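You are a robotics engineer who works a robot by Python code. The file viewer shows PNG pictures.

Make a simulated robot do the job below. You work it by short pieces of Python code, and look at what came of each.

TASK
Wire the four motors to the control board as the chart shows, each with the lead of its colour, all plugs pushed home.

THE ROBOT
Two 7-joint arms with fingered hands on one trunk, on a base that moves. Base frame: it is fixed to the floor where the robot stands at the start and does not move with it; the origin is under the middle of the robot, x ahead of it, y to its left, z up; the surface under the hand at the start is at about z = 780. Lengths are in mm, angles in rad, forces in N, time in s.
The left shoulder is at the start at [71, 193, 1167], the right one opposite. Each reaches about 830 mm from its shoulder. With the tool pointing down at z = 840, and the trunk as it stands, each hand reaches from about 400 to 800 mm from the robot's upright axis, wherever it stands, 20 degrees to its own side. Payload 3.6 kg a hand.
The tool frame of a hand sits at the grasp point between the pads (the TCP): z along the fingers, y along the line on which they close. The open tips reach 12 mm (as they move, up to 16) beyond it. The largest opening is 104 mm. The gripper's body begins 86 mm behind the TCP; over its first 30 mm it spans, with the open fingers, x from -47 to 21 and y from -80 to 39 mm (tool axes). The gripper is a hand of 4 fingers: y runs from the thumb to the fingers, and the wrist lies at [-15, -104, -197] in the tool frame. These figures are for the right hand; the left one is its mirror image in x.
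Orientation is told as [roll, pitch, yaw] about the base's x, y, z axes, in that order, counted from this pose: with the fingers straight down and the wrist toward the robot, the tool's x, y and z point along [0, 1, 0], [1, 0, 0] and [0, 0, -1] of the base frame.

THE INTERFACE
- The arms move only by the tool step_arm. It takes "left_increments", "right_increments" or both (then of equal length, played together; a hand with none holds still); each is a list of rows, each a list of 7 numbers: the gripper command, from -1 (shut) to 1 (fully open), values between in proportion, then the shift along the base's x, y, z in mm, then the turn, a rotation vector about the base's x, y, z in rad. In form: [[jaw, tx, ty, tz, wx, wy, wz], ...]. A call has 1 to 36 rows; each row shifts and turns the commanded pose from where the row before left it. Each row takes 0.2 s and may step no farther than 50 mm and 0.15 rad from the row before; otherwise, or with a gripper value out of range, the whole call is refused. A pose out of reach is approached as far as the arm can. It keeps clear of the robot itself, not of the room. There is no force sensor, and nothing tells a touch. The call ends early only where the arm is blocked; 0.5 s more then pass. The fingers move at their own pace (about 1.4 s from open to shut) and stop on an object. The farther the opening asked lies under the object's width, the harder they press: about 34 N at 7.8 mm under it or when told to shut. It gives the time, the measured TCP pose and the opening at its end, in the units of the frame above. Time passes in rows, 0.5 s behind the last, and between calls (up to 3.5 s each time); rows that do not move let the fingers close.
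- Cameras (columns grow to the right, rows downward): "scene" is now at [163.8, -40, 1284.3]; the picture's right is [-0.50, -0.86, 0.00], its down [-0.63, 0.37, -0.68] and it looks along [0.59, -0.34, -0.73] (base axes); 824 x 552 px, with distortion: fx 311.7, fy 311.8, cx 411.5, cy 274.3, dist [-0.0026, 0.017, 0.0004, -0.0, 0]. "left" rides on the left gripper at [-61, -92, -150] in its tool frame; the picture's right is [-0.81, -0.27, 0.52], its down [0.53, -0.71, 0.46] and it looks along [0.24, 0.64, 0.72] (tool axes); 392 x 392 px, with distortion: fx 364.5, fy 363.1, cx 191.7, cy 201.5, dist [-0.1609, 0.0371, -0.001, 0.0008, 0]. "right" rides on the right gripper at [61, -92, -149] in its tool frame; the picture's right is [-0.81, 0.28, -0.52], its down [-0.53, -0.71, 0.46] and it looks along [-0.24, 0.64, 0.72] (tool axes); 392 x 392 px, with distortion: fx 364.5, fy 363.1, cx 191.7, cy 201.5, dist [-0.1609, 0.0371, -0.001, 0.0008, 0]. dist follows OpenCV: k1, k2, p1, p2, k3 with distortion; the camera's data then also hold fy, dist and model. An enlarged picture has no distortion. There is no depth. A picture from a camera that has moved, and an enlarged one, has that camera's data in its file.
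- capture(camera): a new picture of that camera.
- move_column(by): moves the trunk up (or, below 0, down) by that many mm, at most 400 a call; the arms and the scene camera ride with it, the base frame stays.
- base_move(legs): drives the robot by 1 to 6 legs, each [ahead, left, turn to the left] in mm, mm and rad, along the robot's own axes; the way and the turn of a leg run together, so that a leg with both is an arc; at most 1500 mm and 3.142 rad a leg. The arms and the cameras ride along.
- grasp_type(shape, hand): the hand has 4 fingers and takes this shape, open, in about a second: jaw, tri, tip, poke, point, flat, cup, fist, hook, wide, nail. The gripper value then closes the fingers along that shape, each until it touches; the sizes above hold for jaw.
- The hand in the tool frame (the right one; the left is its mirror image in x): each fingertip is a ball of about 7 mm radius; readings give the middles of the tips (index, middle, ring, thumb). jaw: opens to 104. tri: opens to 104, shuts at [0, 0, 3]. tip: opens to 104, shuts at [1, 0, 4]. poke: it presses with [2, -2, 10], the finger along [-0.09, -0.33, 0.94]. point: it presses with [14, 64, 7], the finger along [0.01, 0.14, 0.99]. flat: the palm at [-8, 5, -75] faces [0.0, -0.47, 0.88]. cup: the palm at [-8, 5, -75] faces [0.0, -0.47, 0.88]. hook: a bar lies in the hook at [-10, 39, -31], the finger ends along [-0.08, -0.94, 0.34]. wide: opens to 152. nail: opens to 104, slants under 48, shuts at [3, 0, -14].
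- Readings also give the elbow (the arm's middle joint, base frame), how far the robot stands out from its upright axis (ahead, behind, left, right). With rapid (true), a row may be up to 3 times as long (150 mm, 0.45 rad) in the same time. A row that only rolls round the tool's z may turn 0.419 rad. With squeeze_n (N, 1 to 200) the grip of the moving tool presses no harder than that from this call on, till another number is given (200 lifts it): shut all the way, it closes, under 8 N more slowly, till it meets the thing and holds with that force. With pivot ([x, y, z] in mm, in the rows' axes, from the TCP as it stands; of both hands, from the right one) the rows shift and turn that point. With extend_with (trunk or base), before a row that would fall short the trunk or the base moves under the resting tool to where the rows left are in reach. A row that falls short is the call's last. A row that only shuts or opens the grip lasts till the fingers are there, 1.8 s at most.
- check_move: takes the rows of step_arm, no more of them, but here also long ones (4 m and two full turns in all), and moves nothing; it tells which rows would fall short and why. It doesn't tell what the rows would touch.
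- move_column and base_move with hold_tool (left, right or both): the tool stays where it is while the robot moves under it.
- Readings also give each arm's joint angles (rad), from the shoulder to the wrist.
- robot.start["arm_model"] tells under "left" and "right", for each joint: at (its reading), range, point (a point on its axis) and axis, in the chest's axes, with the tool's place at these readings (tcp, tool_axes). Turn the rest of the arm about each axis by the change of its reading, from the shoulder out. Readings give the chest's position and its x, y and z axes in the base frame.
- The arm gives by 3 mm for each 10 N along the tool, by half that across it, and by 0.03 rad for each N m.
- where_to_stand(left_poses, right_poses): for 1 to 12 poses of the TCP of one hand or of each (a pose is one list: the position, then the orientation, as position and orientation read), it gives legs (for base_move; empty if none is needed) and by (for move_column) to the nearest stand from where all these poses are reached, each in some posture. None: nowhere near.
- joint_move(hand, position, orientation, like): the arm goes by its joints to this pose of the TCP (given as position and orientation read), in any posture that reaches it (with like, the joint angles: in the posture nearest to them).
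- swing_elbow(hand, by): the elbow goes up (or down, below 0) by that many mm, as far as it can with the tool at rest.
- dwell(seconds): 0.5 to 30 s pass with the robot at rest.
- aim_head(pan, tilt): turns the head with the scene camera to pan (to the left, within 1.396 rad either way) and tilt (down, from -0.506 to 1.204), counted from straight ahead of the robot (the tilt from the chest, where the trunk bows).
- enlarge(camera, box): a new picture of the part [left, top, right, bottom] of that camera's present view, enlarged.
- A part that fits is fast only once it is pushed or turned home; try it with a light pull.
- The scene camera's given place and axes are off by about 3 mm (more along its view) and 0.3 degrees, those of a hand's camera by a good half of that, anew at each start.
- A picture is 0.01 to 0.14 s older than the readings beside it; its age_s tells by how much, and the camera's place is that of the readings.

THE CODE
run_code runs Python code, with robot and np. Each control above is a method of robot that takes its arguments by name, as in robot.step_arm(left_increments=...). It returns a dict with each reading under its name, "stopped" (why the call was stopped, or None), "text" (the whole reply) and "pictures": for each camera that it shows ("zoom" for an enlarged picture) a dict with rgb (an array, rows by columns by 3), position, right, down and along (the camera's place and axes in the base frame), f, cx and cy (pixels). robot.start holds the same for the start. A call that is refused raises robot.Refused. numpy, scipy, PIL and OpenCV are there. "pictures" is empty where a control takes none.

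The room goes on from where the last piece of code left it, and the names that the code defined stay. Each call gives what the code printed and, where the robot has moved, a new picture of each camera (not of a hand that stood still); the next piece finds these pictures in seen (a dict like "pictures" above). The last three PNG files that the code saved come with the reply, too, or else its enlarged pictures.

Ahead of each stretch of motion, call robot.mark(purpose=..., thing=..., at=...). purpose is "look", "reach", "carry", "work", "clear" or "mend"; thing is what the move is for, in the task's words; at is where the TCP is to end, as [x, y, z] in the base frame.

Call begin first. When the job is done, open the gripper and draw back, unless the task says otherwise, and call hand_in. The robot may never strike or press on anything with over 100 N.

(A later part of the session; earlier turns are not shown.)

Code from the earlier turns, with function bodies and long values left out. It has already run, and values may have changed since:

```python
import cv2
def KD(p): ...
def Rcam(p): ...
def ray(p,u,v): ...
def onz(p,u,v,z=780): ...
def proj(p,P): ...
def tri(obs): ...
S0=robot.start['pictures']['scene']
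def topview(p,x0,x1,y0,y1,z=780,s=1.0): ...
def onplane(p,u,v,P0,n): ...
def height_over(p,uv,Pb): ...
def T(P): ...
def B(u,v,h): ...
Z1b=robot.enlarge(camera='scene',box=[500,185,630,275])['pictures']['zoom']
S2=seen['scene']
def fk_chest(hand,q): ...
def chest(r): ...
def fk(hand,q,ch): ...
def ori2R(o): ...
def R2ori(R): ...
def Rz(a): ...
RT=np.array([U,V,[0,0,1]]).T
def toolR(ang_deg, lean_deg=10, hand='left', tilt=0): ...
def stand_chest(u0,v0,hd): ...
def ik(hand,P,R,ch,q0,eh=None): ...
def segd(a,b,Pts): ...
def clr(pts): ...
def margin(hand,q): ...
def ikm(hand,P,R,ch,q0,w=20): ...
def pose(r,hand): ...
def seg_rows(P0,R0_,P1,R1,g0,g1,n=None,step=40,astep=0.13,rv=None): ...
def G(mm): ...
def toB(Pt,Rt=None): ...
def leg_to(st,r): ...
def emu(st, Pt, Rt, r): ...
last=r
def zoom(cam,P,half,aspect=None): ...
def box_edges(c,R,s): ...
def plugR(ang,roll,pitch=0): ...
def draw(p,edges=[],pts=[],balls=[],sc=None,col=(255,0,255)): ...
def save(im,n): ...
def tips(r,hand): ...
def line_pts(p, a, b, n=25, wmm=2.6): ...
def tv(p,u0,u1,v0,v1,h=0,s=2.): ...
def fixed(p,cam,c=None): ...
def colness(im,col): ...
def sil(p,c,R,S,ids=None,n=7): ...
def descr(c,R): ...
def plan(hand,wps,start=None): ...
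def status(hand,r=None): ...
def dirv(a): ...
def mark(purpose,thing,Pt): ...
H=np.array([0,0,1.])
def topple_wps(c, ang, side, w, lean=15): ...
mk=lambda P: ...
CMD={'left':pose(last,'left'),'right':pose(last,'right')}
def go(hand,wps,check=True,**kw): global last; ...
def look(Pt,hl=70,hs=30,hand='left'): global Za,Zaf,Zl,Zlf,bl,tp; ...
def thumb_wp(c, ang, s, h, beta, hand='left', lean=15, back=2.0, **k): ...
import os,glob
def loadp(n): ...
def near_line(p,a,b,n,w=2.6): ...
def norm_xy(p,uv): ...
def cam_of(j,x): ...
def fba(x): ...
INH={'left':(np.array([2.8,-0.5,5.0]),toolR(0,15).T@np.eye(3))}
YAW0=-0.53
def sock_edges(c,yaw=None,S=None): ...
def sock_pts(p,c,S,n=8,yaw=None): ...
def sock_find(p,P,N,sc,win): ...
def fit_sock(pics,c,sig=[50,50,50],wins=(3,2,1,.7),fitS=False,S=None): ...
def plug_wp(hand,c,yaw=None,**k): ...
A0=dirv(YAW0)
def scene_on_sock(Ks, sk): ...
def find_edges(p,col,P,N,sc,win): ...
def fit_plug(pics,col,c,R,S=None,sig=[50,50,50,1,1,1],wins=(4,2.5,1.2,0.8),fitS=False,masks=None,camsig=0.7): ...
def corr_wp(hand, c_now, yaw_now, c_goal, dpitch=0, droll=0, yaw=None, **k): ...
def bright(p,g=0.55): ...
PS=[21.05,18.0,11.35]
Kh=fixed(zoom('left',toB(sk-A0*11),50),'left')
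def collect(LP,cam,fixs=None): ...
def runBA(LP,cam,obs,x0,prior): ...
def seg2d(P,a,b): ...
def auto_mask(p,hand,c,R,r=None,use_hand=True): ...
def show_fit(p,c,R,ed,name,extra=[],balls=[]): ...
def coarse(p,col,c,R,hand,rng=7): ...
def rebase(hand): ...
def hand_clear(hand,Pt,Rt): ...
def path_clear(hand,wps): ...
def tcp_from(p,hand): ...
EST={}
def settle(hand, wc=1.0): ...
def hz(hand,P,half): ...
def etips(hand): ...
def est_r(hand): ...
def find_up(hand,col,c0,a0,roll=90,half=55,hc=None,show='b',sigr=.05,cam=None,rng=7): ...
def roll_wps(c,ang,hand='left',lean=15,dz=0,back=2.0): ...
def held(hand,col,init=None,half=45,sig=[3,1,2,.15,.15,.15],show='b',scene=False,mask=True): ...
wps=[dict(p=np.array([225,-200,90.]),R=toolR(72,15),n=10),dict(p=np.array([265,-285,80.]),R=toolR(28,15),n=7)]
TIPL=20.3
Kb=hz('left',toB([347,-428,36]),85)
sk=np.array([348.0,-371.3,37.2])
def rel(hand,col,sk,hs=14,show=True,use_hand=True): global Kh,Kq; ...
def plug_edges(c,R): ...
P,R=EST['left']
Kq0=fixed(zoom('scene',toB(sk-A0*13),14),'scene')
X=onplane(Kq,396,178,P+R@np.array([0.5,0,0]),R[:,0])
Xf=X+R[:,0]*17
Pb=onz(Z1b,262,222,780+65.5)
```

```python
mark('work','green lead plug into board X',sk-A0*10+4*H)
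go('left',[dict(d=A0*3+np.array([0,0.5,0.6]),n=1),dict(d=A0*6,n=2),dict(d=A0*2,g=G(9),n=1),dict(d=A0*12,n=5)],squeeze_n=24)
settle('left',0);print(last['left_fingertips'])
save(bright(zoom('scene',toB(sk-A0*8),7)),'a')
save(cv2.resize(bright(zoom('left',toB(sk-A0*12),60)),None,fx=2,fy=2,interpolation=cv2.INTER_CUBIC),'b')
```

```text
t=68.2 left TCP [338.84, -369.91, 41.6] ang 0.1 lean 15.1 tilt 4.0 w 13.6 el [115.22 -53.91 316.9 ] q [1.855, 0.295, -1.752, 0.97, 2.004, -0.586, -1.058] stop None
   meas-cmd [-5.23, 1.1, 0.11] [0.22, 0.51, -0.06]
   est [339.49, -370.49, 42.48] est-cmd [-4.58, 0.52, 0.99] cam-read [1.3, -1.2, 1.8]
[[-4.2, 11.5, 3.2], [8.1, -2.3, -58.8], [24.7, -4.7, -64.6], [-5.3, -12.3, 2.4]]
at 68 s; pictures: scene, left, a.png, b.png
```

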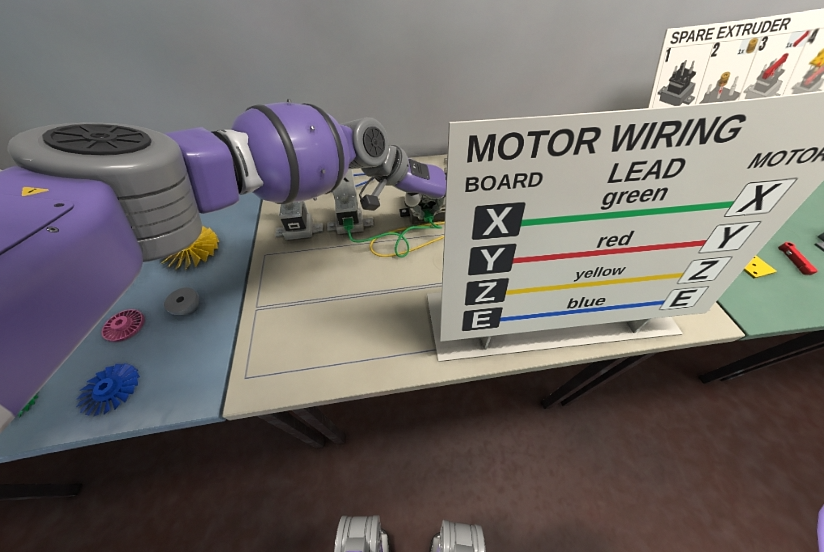

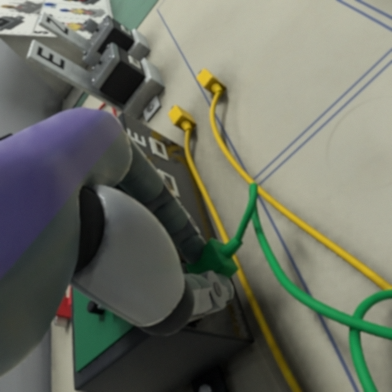

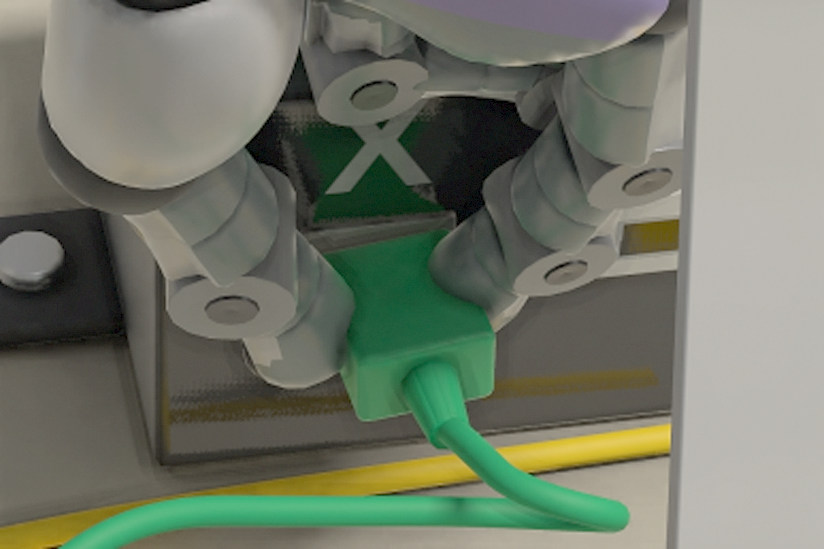

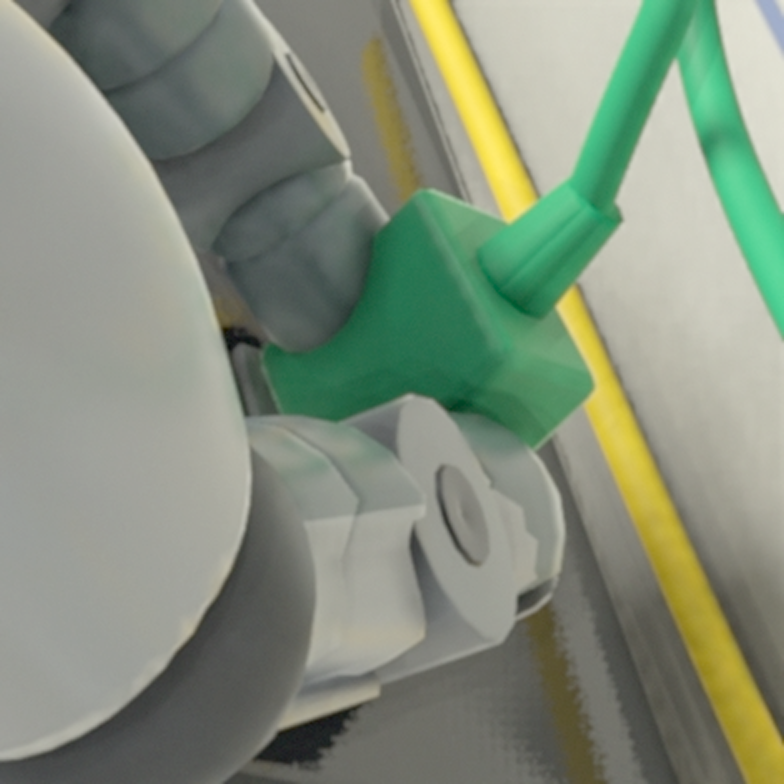

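```python
Kq2=fixed(zoom('scene',toB(sk-A0*8),14),'scene');Kq2=dict(Kq2,position=Kq2['position']+(Kq['position']-Kq0['position']))
r=est_r('left')
c0=toB(sk-A0*11);R0_=RT@plugR(3,0)
c2_,R2_,S,i2=fit_plug([Kq2],'green',c0,R0_,sig=[5,5,.01,.05,.05,.2],wins=(2,1.2,.7,.5),masks=[auto_mask(Kq2,'left',c0,R0_,r,True)]);print(descr(c2_,R2_),T(c2_)-sk,i2['n'],i2['rms'])
show_fit(Kq2,c2_,R2_,i2['edges'][0],'a',extra=sock_edges(toB(sk)))
x_=held('left','green',(np.array([-3.5,-0.5,4]),INH['left'][1]))
```

```text
T=[ 335.67 -373.08   37.2 ] yaw 6.1 pitch -1.3 roll -1.7 [-12.33  -1.78   0.  ] 15 0.11123704764092986
held T=[ 335.85 -371.31   36.45] yaw 5.7 pitch 9.5 roll 10.7 in tool [-5.09  0.44  4.91] n 18 rms 0.185 sd [0.73 1.17 1.32] [1.9  2.07 1.72]
tips [-4.2, 11.5, 3.2] [-5.3, -12.3, 2.4] [39.13 37.9 ]
at 68 s; pictures: a.png, b.png
```

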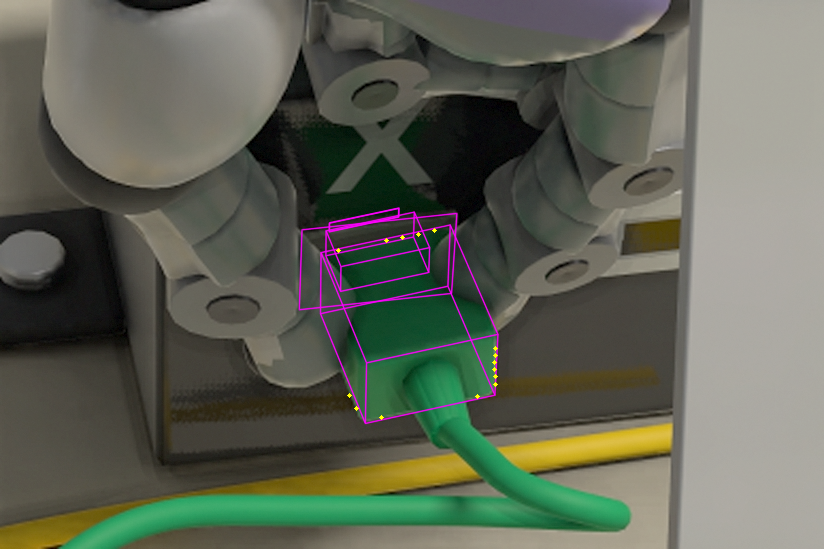

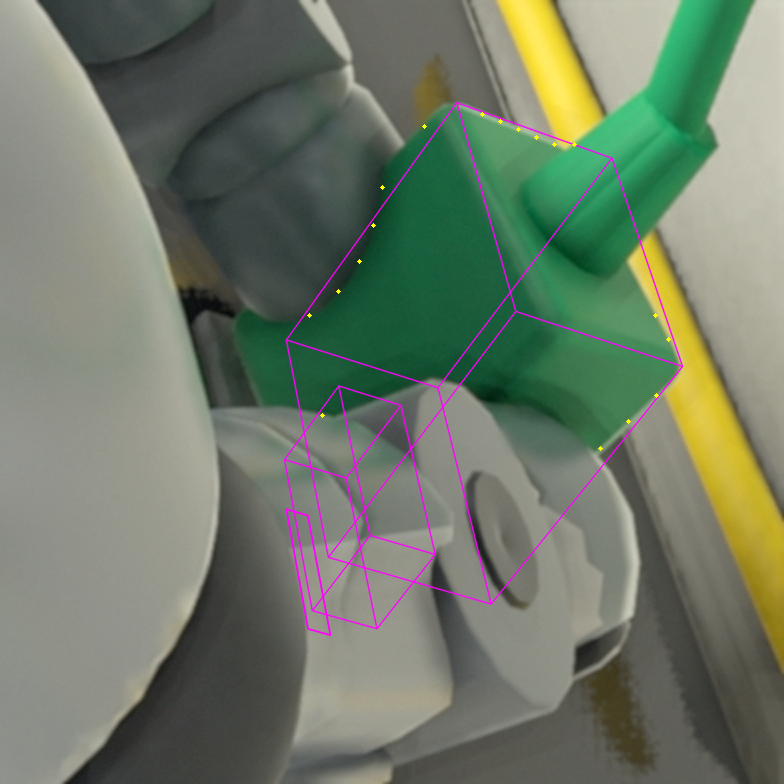

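```python
P,R=CMD['left']
go('left',[dict(d=A0*1.5+np.array([0,2.5,-0.5]),R=Rz(np.radians(-7))@RT.T@R,n=3)])
settle('left',0);print(last['left_fingertips'])
def seat(hand,col,sk,off,use_hand=True,show='a'):
    z=fixed(zoom('scene',toB(sk-A0*8),14),'scene');z=dict(z,position=z['position']+off);r=est_r(hand)
    c0=toB(sk-A0*11.5);R0_=RT@plugR(0,0)
    c,R,S,i2=fit_plug([z],col,c0,R0_,sig=[5,5,.01,.03,.03,.2],wins=(2.5,2,1.2,.7,.5),masks=[auto_mask(z,hand,c0,R0_,r,use_hand)]);print('seat',descr(c,R),T(c)-sk,i2['n'],'%.3f'%i2['rms'])
    show_fit(z,c,R,i2['edges'][0],show,extra=sock_edges(toB(sk)));save(bright(z),'c')
off=Kq['position']-Kq0['position'];seat('left','green',sk,off)
```

```text
t=69.5 left TCP [339.04, -369.89, 40.4] ang -6.9 lean 15.3 tilt 4.5 w 14.1 el [109.55 -61.81 304.8 ] q [1.803, 0.267, -1.634, 0.852, 2.077, -0.73, -1.318] stop None
   meas-cmd [-6.53, -1.37, -0.59] [-0.26, 0.32, -0.2]
   est [339.64, -370.01, 40.71] est-cmd [-5.93, -1.49, -0.28] cam-read [1.2, -0.2, 0.6]
[[-1.2, 11.8, 3.6], [8.1, -2.3, -58.8], [24.7, -4.7, -64.6], [-2.3, -12.4, 1.3]]
seat T=[ 336.54 -371.3    37.2 ] yaw 1.9 pitch -0.6 roll 0.0 [-11.46   0.     0.  ] 16 0.114
at 69 s; pictures: scene, left, a.png, c.png
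```

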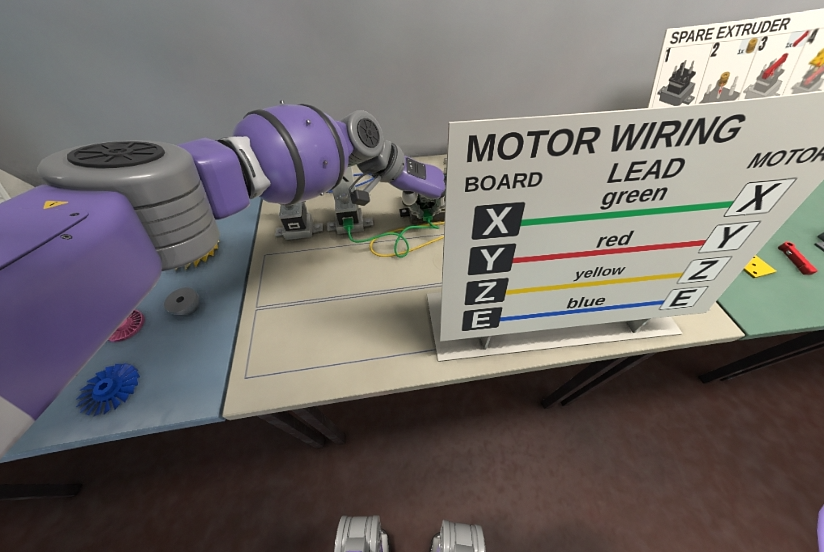

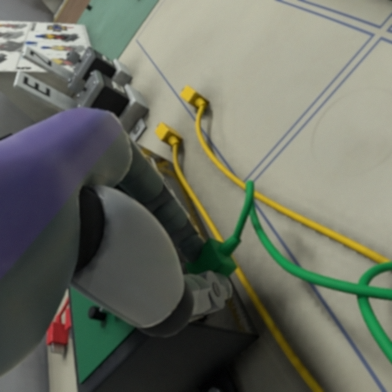

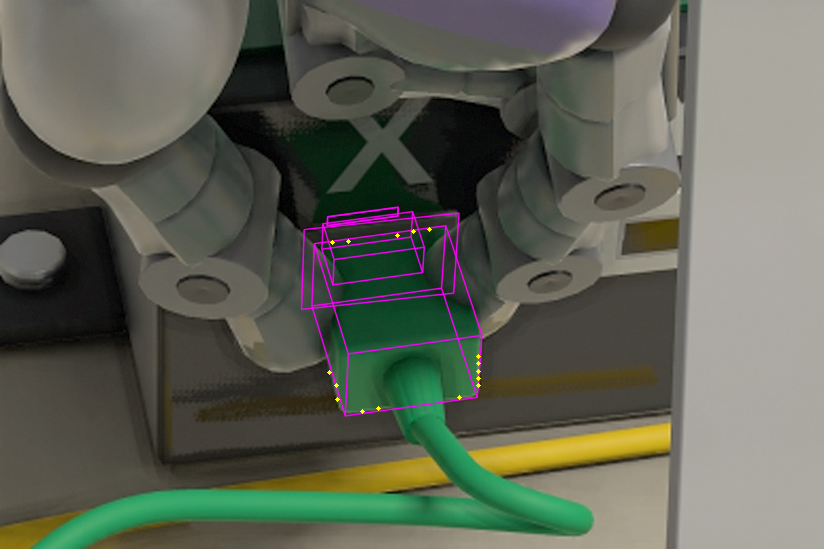

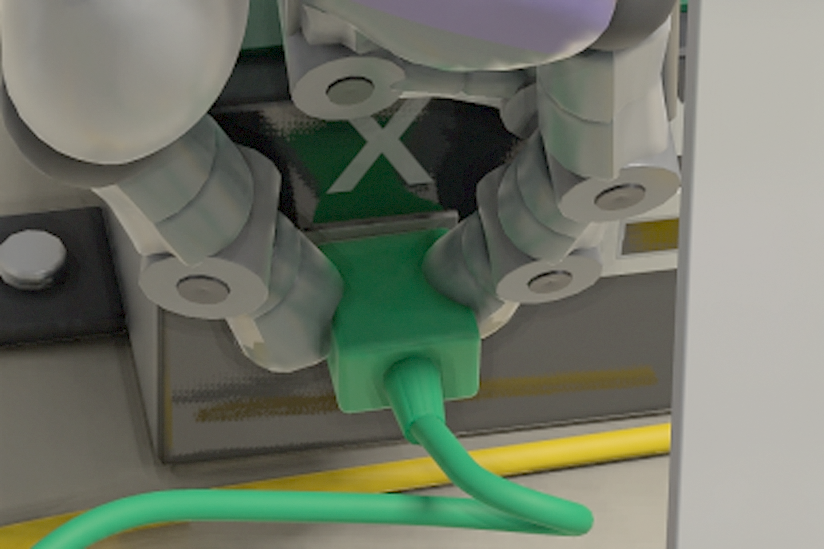

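```python
go('left',[dict(d=-A0*11+np.array([0,-1.2,0]),n=3)])
settle('left',0);print(last['left_fingertips'])
seat('left','green',sk,off)
skm=np.array([349.7,-204.6,35.7])
z=fixed(zoom('scene',toB(skm-A0*8),14),'scene');z=scene_on_sock(z,skm)
c,R,S,i2=fit_plug([z],'green',toB(skm-A0*11.5),RT@plugR(0,0),sig=[5,5,.01,.03,.03,.2],wins=(2.5,2,1.2,.7,.5));print('motor X',descr(c,R),T(c)-skm,i2['n'])
show_fit(z,c,R,i2['edges'][0],'b',extra=sock_edges(toB(skm)))
```

```text
t=70.6 left TCP [335.69, -368.16, 40.8] ang -6.4 lean 15.9 tilt 4.5 w 13.3 el [110.84 -51.97 304.9 ] q [1.812, 0.3, -1.656, 0.932, 2.042, -0.684, -1.257] stop None
   meas-cmd [1.11, 1.46, -0.19] [-0.28, -0.25, 0.3]
   est [335.94, -368.28, 40.63] est-cmd [1.36, 1.34, -0.35] cam-read [0.5, -0.2, -0.3]
[[-1.2, 11.8, 3.6], [8.1, -2.3, -58.8], [24.7, -4.7, -64.6], [1.4, -11.4, 2.5]]
seat T=[ 335.78 -370.11   37.2 ] yaw -4.3 pitch -1.0 roll 0.2 [-12.22   1.19   0.  ] 14 0.115
sock [ 349.7  -205.92   33.42] S [21.  14.4] n 24 rms 0.083 sd [0.   0.03 0.05]
motor X T=[ 338.43 -204.79   35.7 ] yaw -2.5 pitch -0.8 roll -2.1 [-11.27  -0.19   0.  ] 39
at 71 s; pictures: scene, left, a.png, c.png, b.png
```

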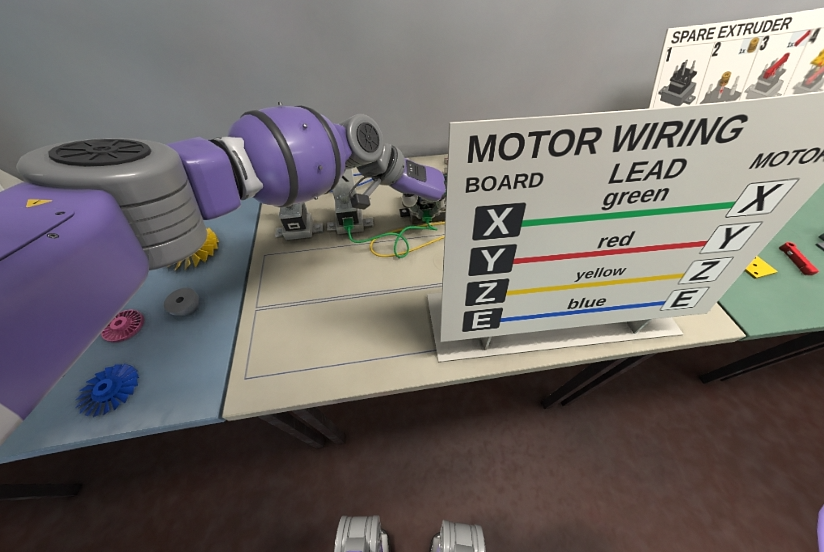

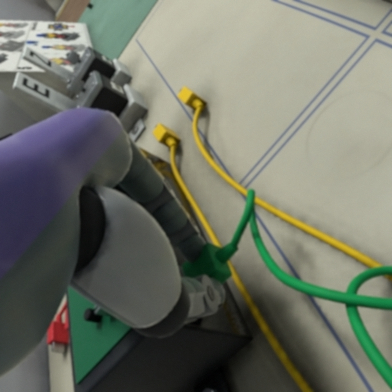

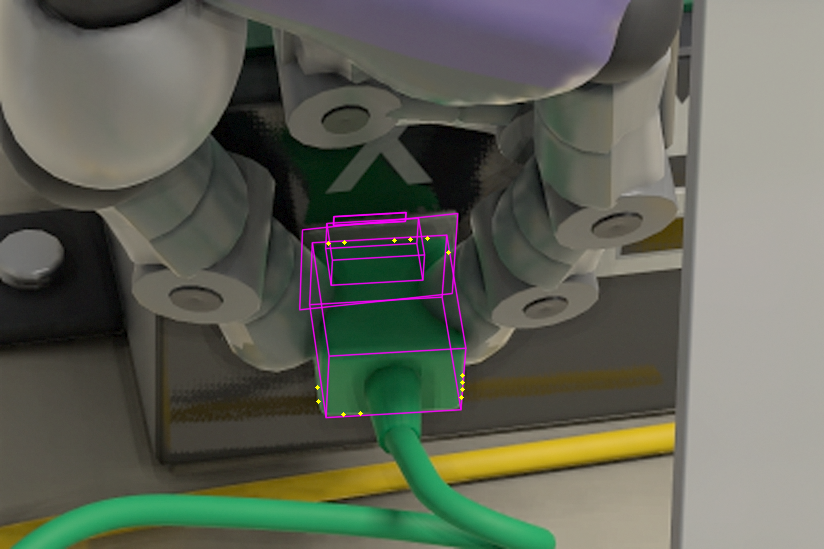

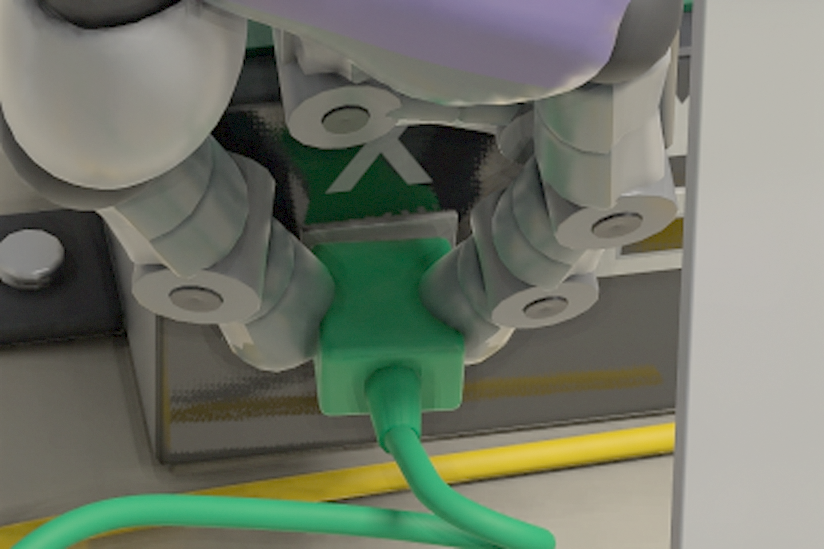

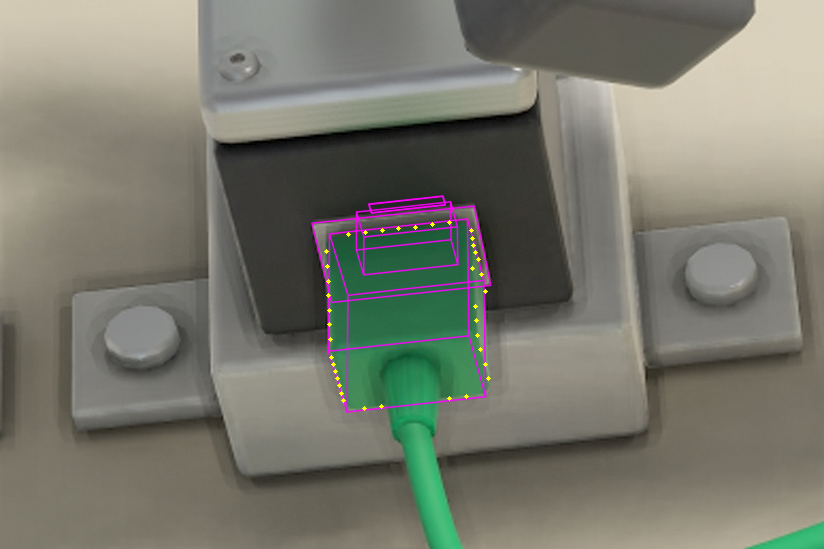

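```python
mark('work','green lead plug into board X',sk-A0*26+3*H)
CMD['left']=(CMD['left'][0]+RT@np.array([0,0.7,0]),CMD['left'][1])
def shoulder_wp(hand,sk,du,**k):
    R=toolR(YAW0,15,hand);return dict(p=sk+A0*du-R@np.array([0,-0.3,3.4]),R=R,**k)
go('left',[dict(g=G(24),n=1),shoulder_wp('left',sk,-31.5,n=3),dict(g=G(8.5),n=1),shoulder_wp('left',sk,-21,n=5)])
settle('left',0);print(last['left_fingertips'])
seat('left','green',sk,off)
```

```text
t=74.9 left TCP [319.67, -373.5, 39.8] ang -0.9 lean 14.3 tilt 0.0 w 6.7 el [117.49 -54.63 336.2 ] q [1.927, 0.288, -1.868, 1.065, 1.936, -0.569, -0.883] stop None
   meas-cmd [-6.45, -2.1, -0.68] [0.01, 0.73, -0.38]
   est [319.76, -373.1, 40.11] est-cmd [-6.36, -1.71, -0.38] cam-read [0.2, 0.8, 0.6]
[[-2.0, 7.5, 2.9], [8.8, -2.9, -52.5], [26.3, -6.3, -61.2], [-2.8, -9.3, 1.7]]
seat T=[ 335.19 -372.17   37.2 ] yaw 0.7 pitch 0.0 roll 0.1 [-12.81  -0.87  -0.  ] 10 0.102
at 75 s; pictures: scene, left, a.png, c.png
```

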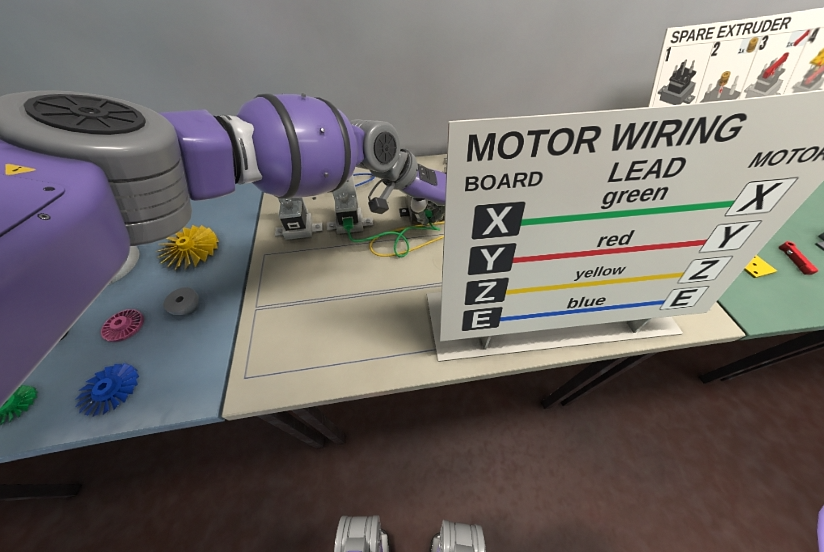

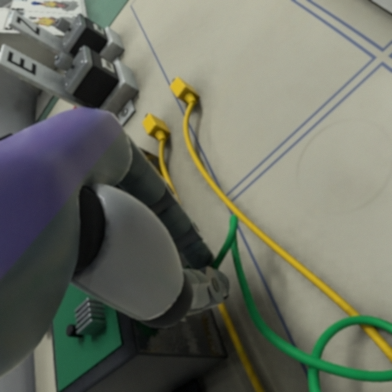

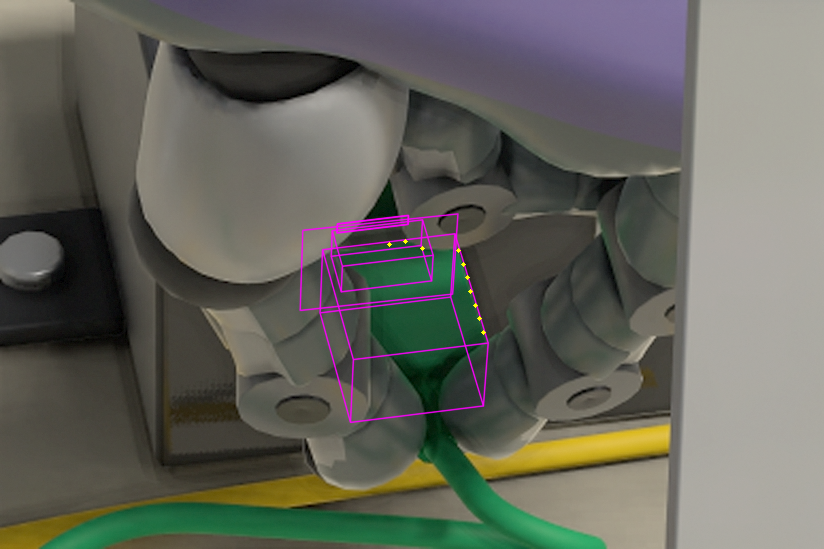

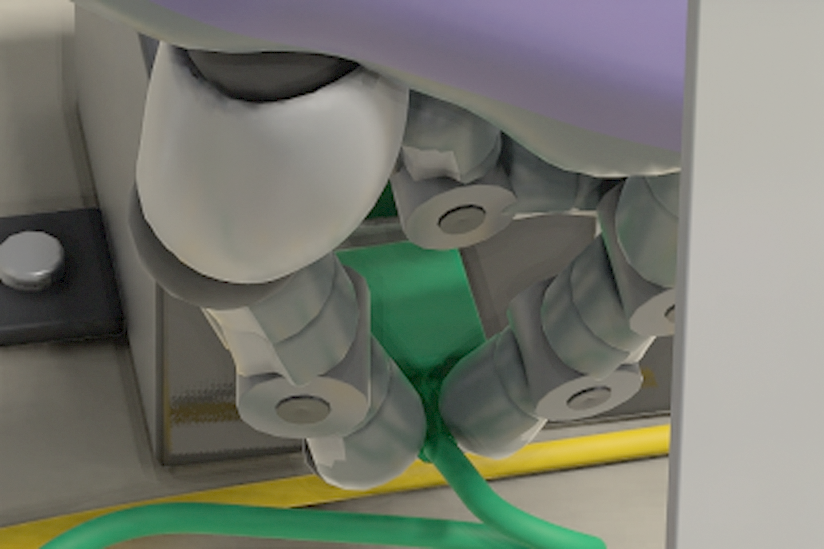

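```python
go('left',[dict(d=A0*3+np.array([0,1.8,0.3]),n=3)])
settle('left',0);print(last['left_fingertips'])
seat('left','green',sk,off)
```

```text
t=76.0 left TCP [320.09, -373.76, 39.0] ang -0.9 lean 14.1 tilt -0.1 w 5.6 el [117.48 -55.74 331.4 ] q [1.922, 0.286, -1.857, 1.054, 1.943, -0.579, -0.899] stop None
   meas-cmd [-9.02, -4.14, -1.78] [0.07, 0.9, -0.38]
   est [320.15, -373.02, 39.64] est-cmd [-8.97, -3.4, -1.14] cam-read [0.1, 1.5, 1.3]
[[-2.0, 7.9, 2.9], [9.3, -2.9, -50.3], [25.3, -7.4, -57.5], [-3.9, -9.0, 3.1]]
seat T=[ 335.24 -371.86   37.2 ] yaw -0.2 pitch 0.2 roll 0.0 [-12.76  -0.56  -0.  ] 9 0.150
at 76 s; pictures: scene, a.png, c.png
```

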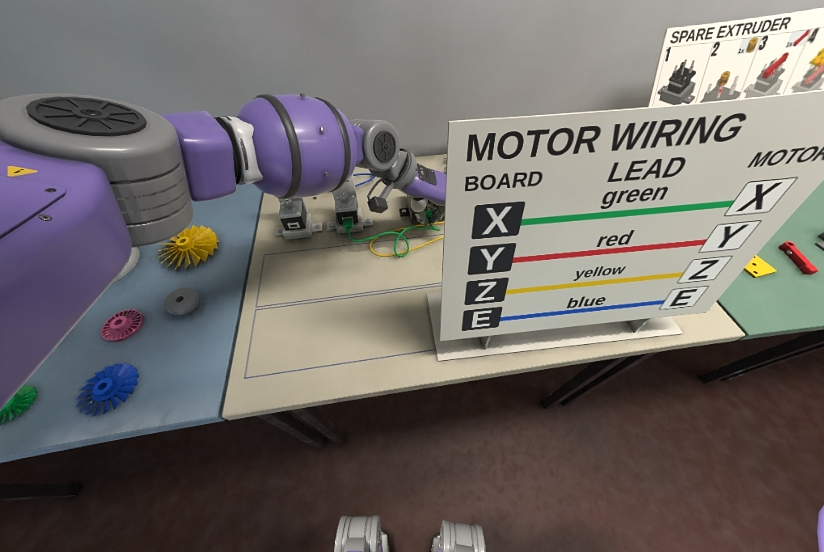

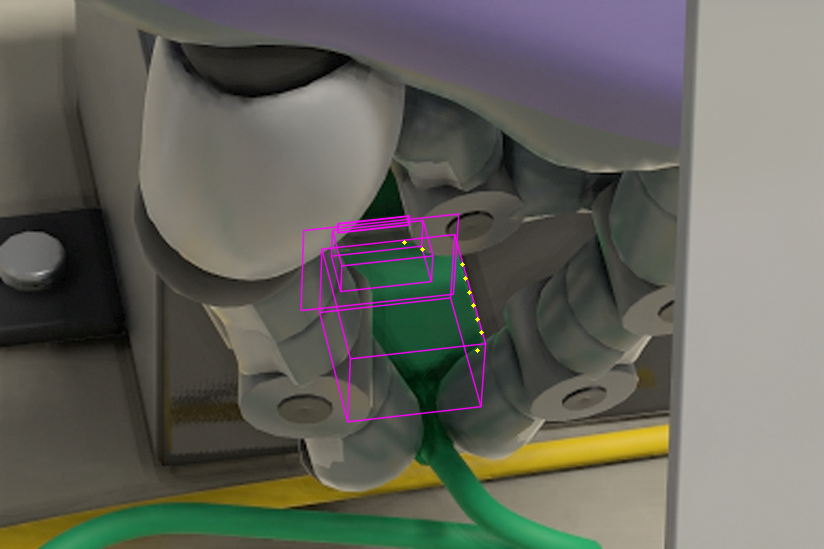

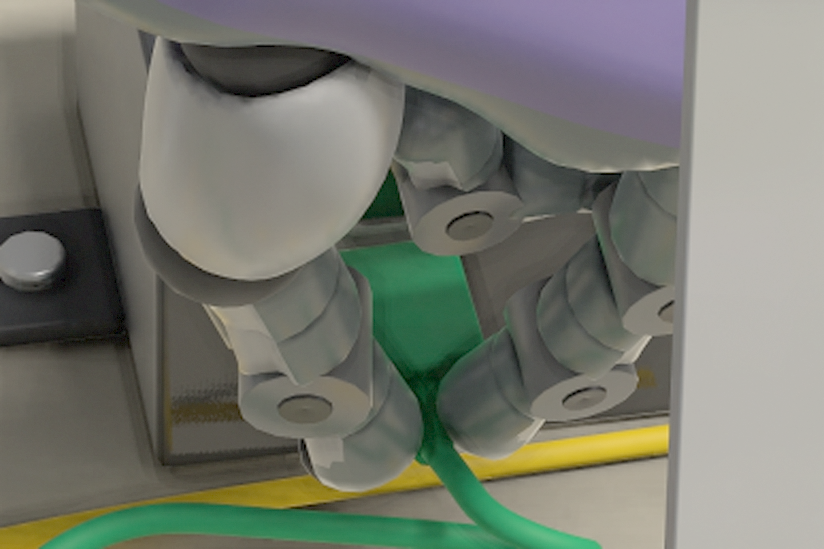

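```python
go('left',[dict(d=-A0*2+np.array([0,-0.8,1.5]),n=1),dict(d=np.array([0,0,2.0]),n=2)])
settle('left',0);print(last['left_fingertips'])
seat('left','green',sk,off)
save(cv2.resize(bright(zoom('left',toB(sk-A0*18),60)),None,fx=2,fy=2,interpolation=cv2.INTER_CUBIC),'b')
```

```text
t=76.9 left TCP [320.27, -372.24, 42.1] ang -0.9 lean 14.2 tilt 0.0 w 3.4 el [115.56 -54.39 333.1 ] q [1.93, 0.291, -1.864, 1.07, 1.934, -0.574, -0.878] stop None
   meas-cmd [-6.85, -1.84, -2.18] [0.01, 0.79, -0.33]
   est [319.84, -372.32, 42.94] est-cmd [-7.28, -1.91, -1.34] cam-read [-0.9, -0.1, 1.7]
[[-2.2, 8.3, 4.4], [9.5, -3.4, -49.5], [25.2, -7.1, -57.3], [-3.7, -10.0, 3.1]]
seat T=[ 336.1  -372.26   37.2 ] yaw 1.5 pitch -0.0 roll -0.1 [-11.9   -0.96  -0.  ] 11 0.101
at 77 s; pictures: scene, a.png, c.png, b.png
```

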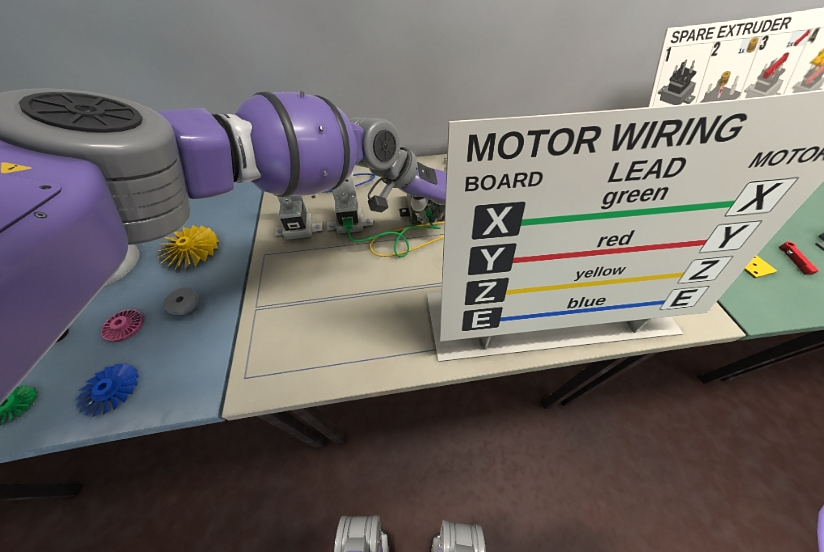

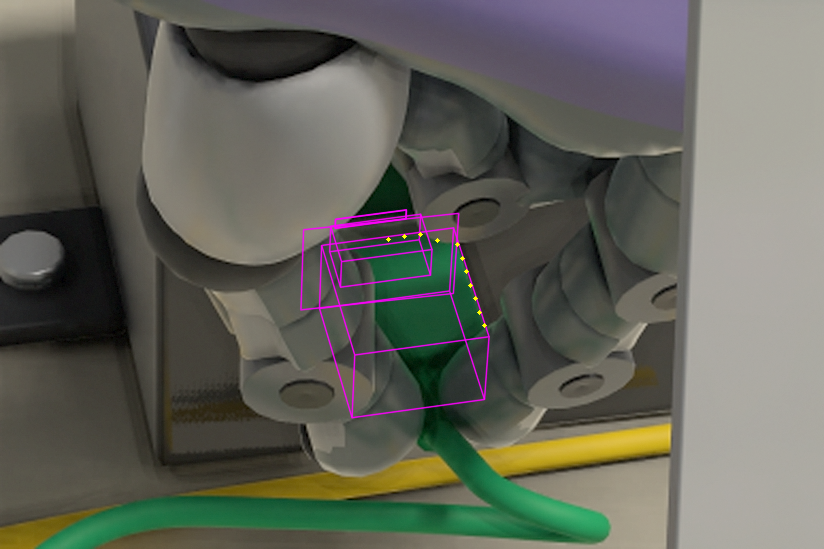

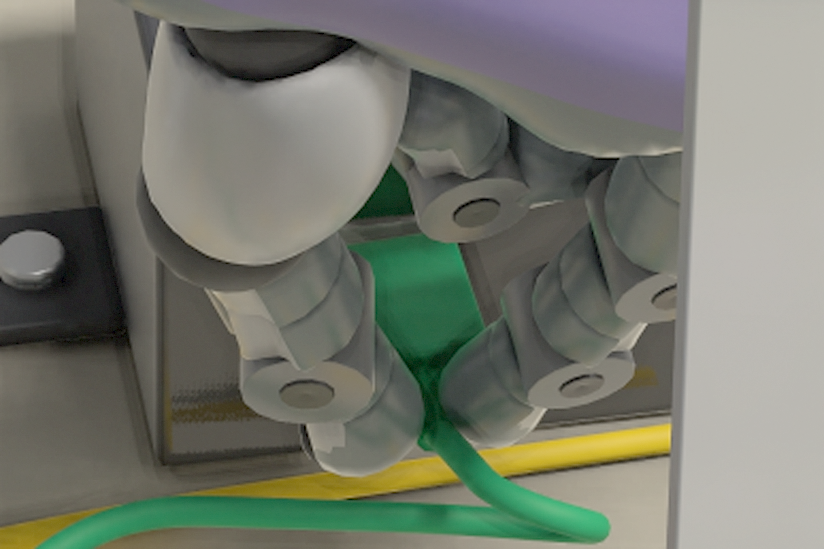

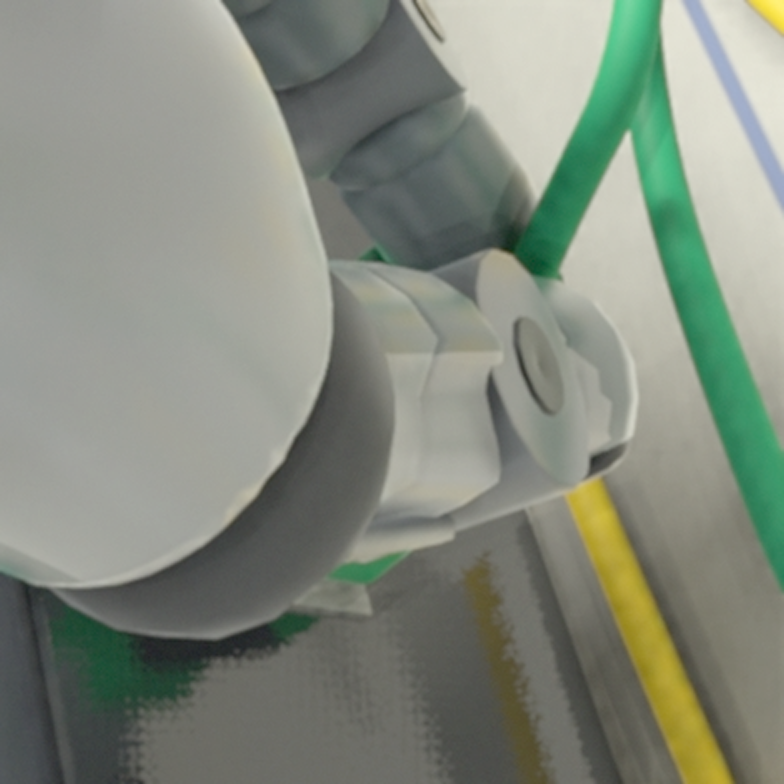

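```python
go('left',[dict(d=A0*1+np.array([0,1.0,1.5]),n=3)])
settle('left',0);print(last['left_fingertips'])
seat('left','green',sk,off)
```

```text
t=77.7 left TCP [320.35, -372.04, 43.1] ang -1.0 lean 14.2 tilt -0.1 w 3.5 el [115.56 -54.39 333.1 ] q [1.93, 0.293, -1.859, 1.068, 1.936, -0.579, -0.885] stop None
   meas-cmd [-7.77, -2.62, -2.68] [0.07, 0.85, -0.5]
   est [319.91, -372.26, 43.79] est-cmd [-8.21, -2.84, -1.99] cam-read [-0.9, -0.4, 1.4]
[[-2.2, 8.3, 4.4], [9.5, -3.4, -49.5], [25.2, -7.1, -57.3], [-2.0, -9.0, 2.7]]
seat T=[ 336.51 -372.34   37.2 ] yaw 1.6 pitch 0.0 roll -0.0 [-11.49  -1.04   0.  ] 11 0.090
at 78 s; pictures: scene, a.png, c.png
```

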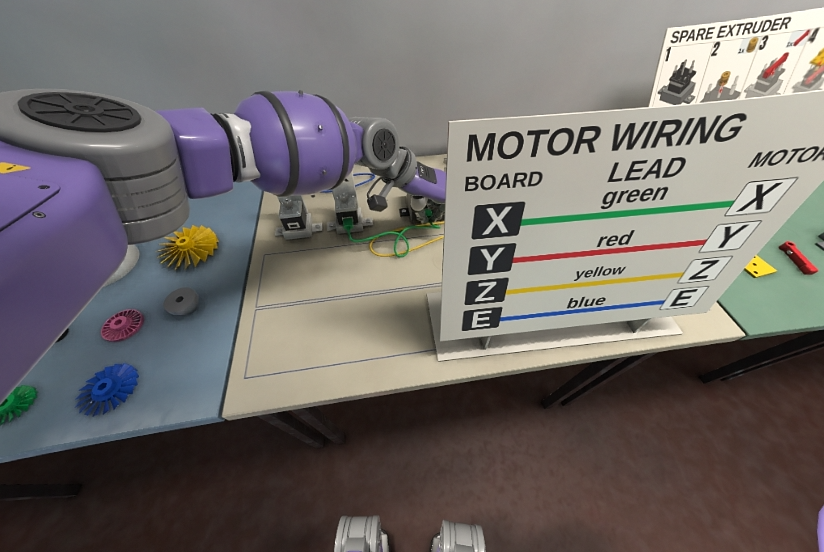

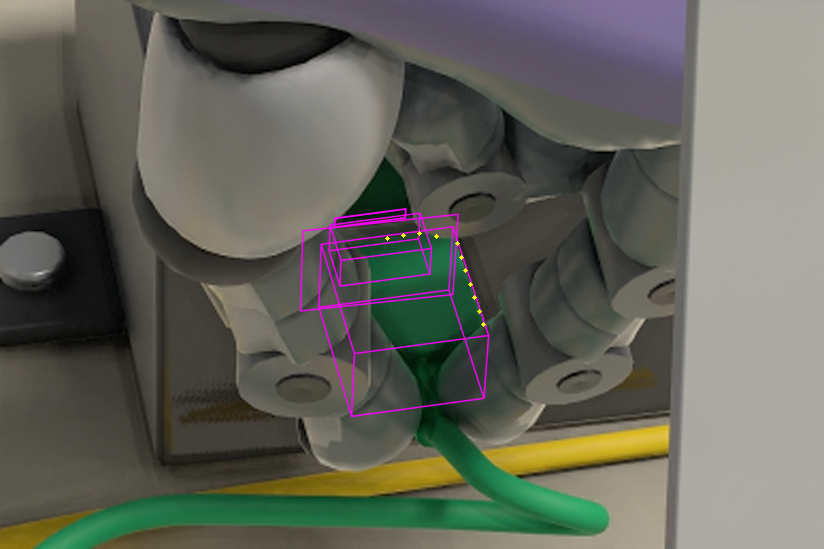

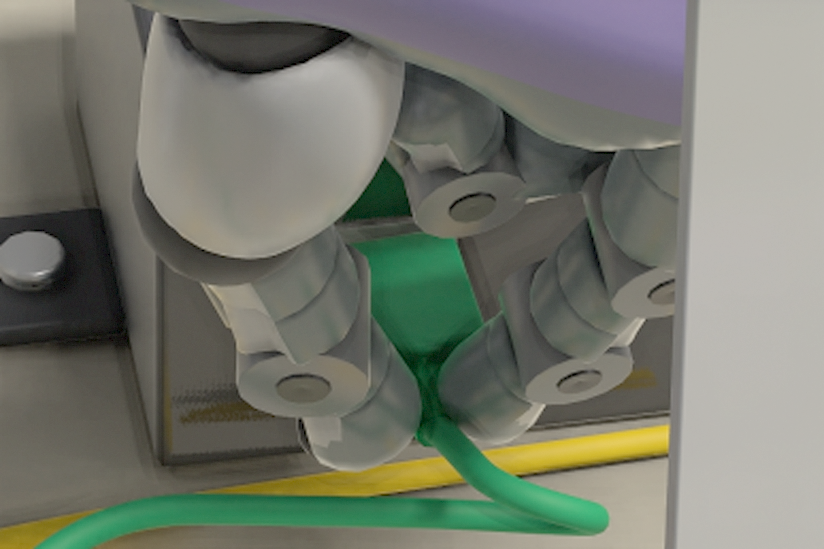

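```python
mark('clear','green lead plug',[300,-350,100])
go('left',[dict(d=-A0*8+np.array([0,-1.8,-2]),n=2),dict(g=G(26),d=-A0*1,n=1),dict(d=np.array([-8,3,25]),n=1),dict(d=np.array([-15,25,30]),n=2)])
settle('left')
def seat_free(col,sk,name):
    z=fixed(zoom('scene',toB(sk-A0*8),14),'scene');z=scene_on_sock(z,sk)
    c,R,S,i2=fit_plug([z],col,toB(sk-A0*11.5),RT@plugR(0,0),sig=[5,5,.01,.05,.03,.2],wins=(2.5,2,1.2,.7,.5),masks=[auto_mask(z,'left',toB(sk-A0*11.5),RT@plugR(0,0),None,False)]);print('seat',descr(c,R),T(c)-sk,i2['n'])
    save(bright(z),name)
seat_free('green',sk,'a')
zh=hz('left',toB(sk-A0*10),35);save(cv2.resize(bright(zh),None,fx=2,fy=2,interpolation=cv2.INTER_CUBIC),'b')
```

```text
t=79.4 left TCP [295.3, -343.2, 98.4] ang -0.5 lean 15.2 tilt 0.1 w 25.2 el [118.43  -5.19 390.3 ] q [2.124, 0.45, -1.97, 1.398, 1.848, -0.529, -0.648] stop None
   meas-cmd [-0.82, -0.06, -0.38] [-0.12, -0.18, 0.02]
   est [295.89, -343.35, 98.57] est-cmd [-0.23, -0.22, -0.21] cam-read [1.0, -0.5, 0.1]
sock [ 348.   -371.23   34.42] S [21.  14.4] n 13 rms 0.151 sd [0.   0.04 0.09]
seat T=[ 336.1  -371.13   37.2 ] yaw -0.9 pitch -0.6 roll 0.2 [-11.9    0.17   0.  ] 31
at 79 s; pictures: scene, left, a.png, b.png
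```

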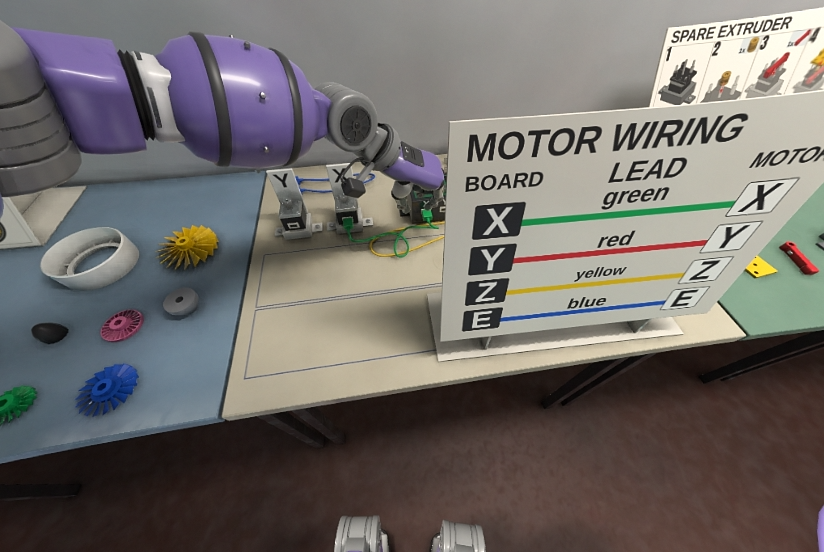

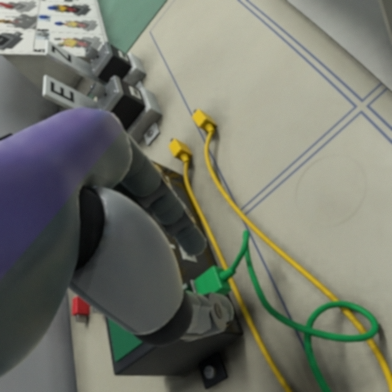

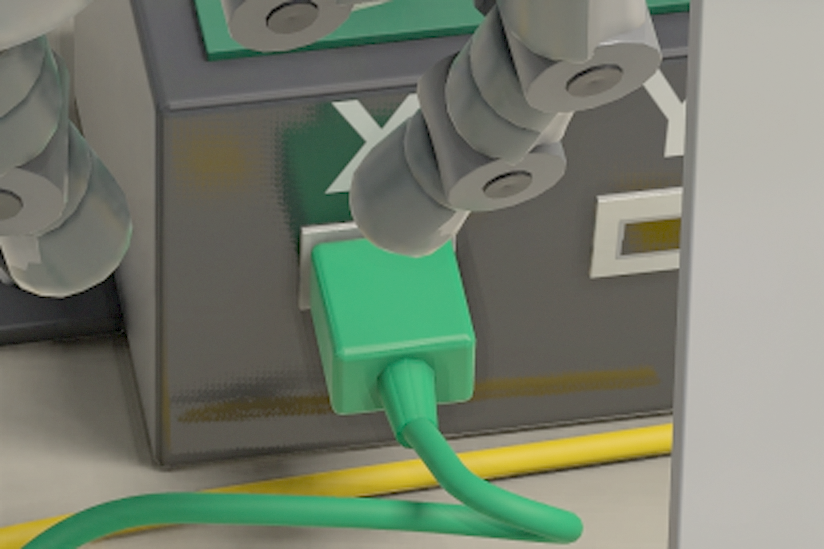

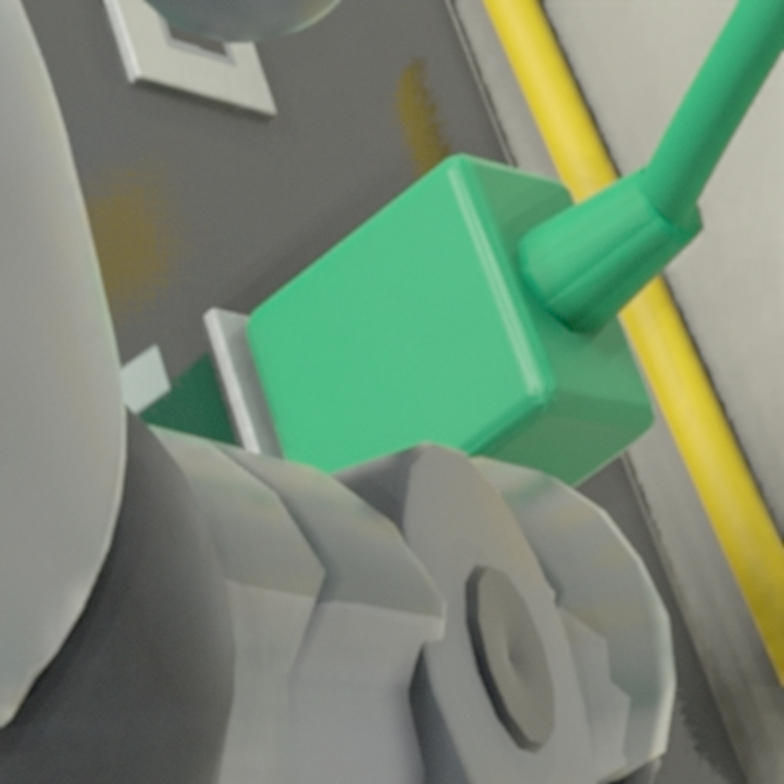

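```python
Lw=hz('left',toB([330,-600,30]),100)
print('yellow guess',T(onz(fixed(seen['left'],'left'),178,150,790)),T(onz(fixed(seen['left'],'left'),203,121,790)))
yF,aF=find_up('left','yellow',T(onz(fixed(seen['left'],'left'),178,149,790)),-90,half=30,show='a')
yN,aN=find_up('left','yellow',T(onz(fixed(seen['left'],'left'),203,120,790)),-90,half=30,show=None)
Rp_=robot.capture(camera='right')['pictures']['right']
for uv in [(360,365),(375,390),(143,215),(5,270)]: print(uv,T(onz(Rp_,*uv,0))[:2])
save(tv(Rp_,-700,500,-1800,-400,h=-780,s=0.6),'b')
save(np.hstack([tv(S0,-700,500,-1400,0,h=-780,s=0.45),tv(S2,-700,500,-1400,0,h=-780,s=0.45)]),'c')
```

```text
yellow guess [ 337.87 -547.13   10.  ] [ 296.34 -549.02   10.  ]
plug left T=[ 335.14 -542.36    9.8 ] yaw -85.8 pitch -1.6 roll 88.5 35 0.109 [0.06 0.15]
plug left T=[ 295.   -545.69    9.8 ] yaw -85.9 pitch -1.7 roll 88.7 34 0.089 [0.05 0.17]
(360, 365) [-1087.73 -2188.47]
(375, 390) [-1246.96 -2189.53]
(143, 215) [   82.89 -1491.29]
(5, 270) [  78.02 -912.38]
at 79 s; pictures: a.png, b.png, c.png
```

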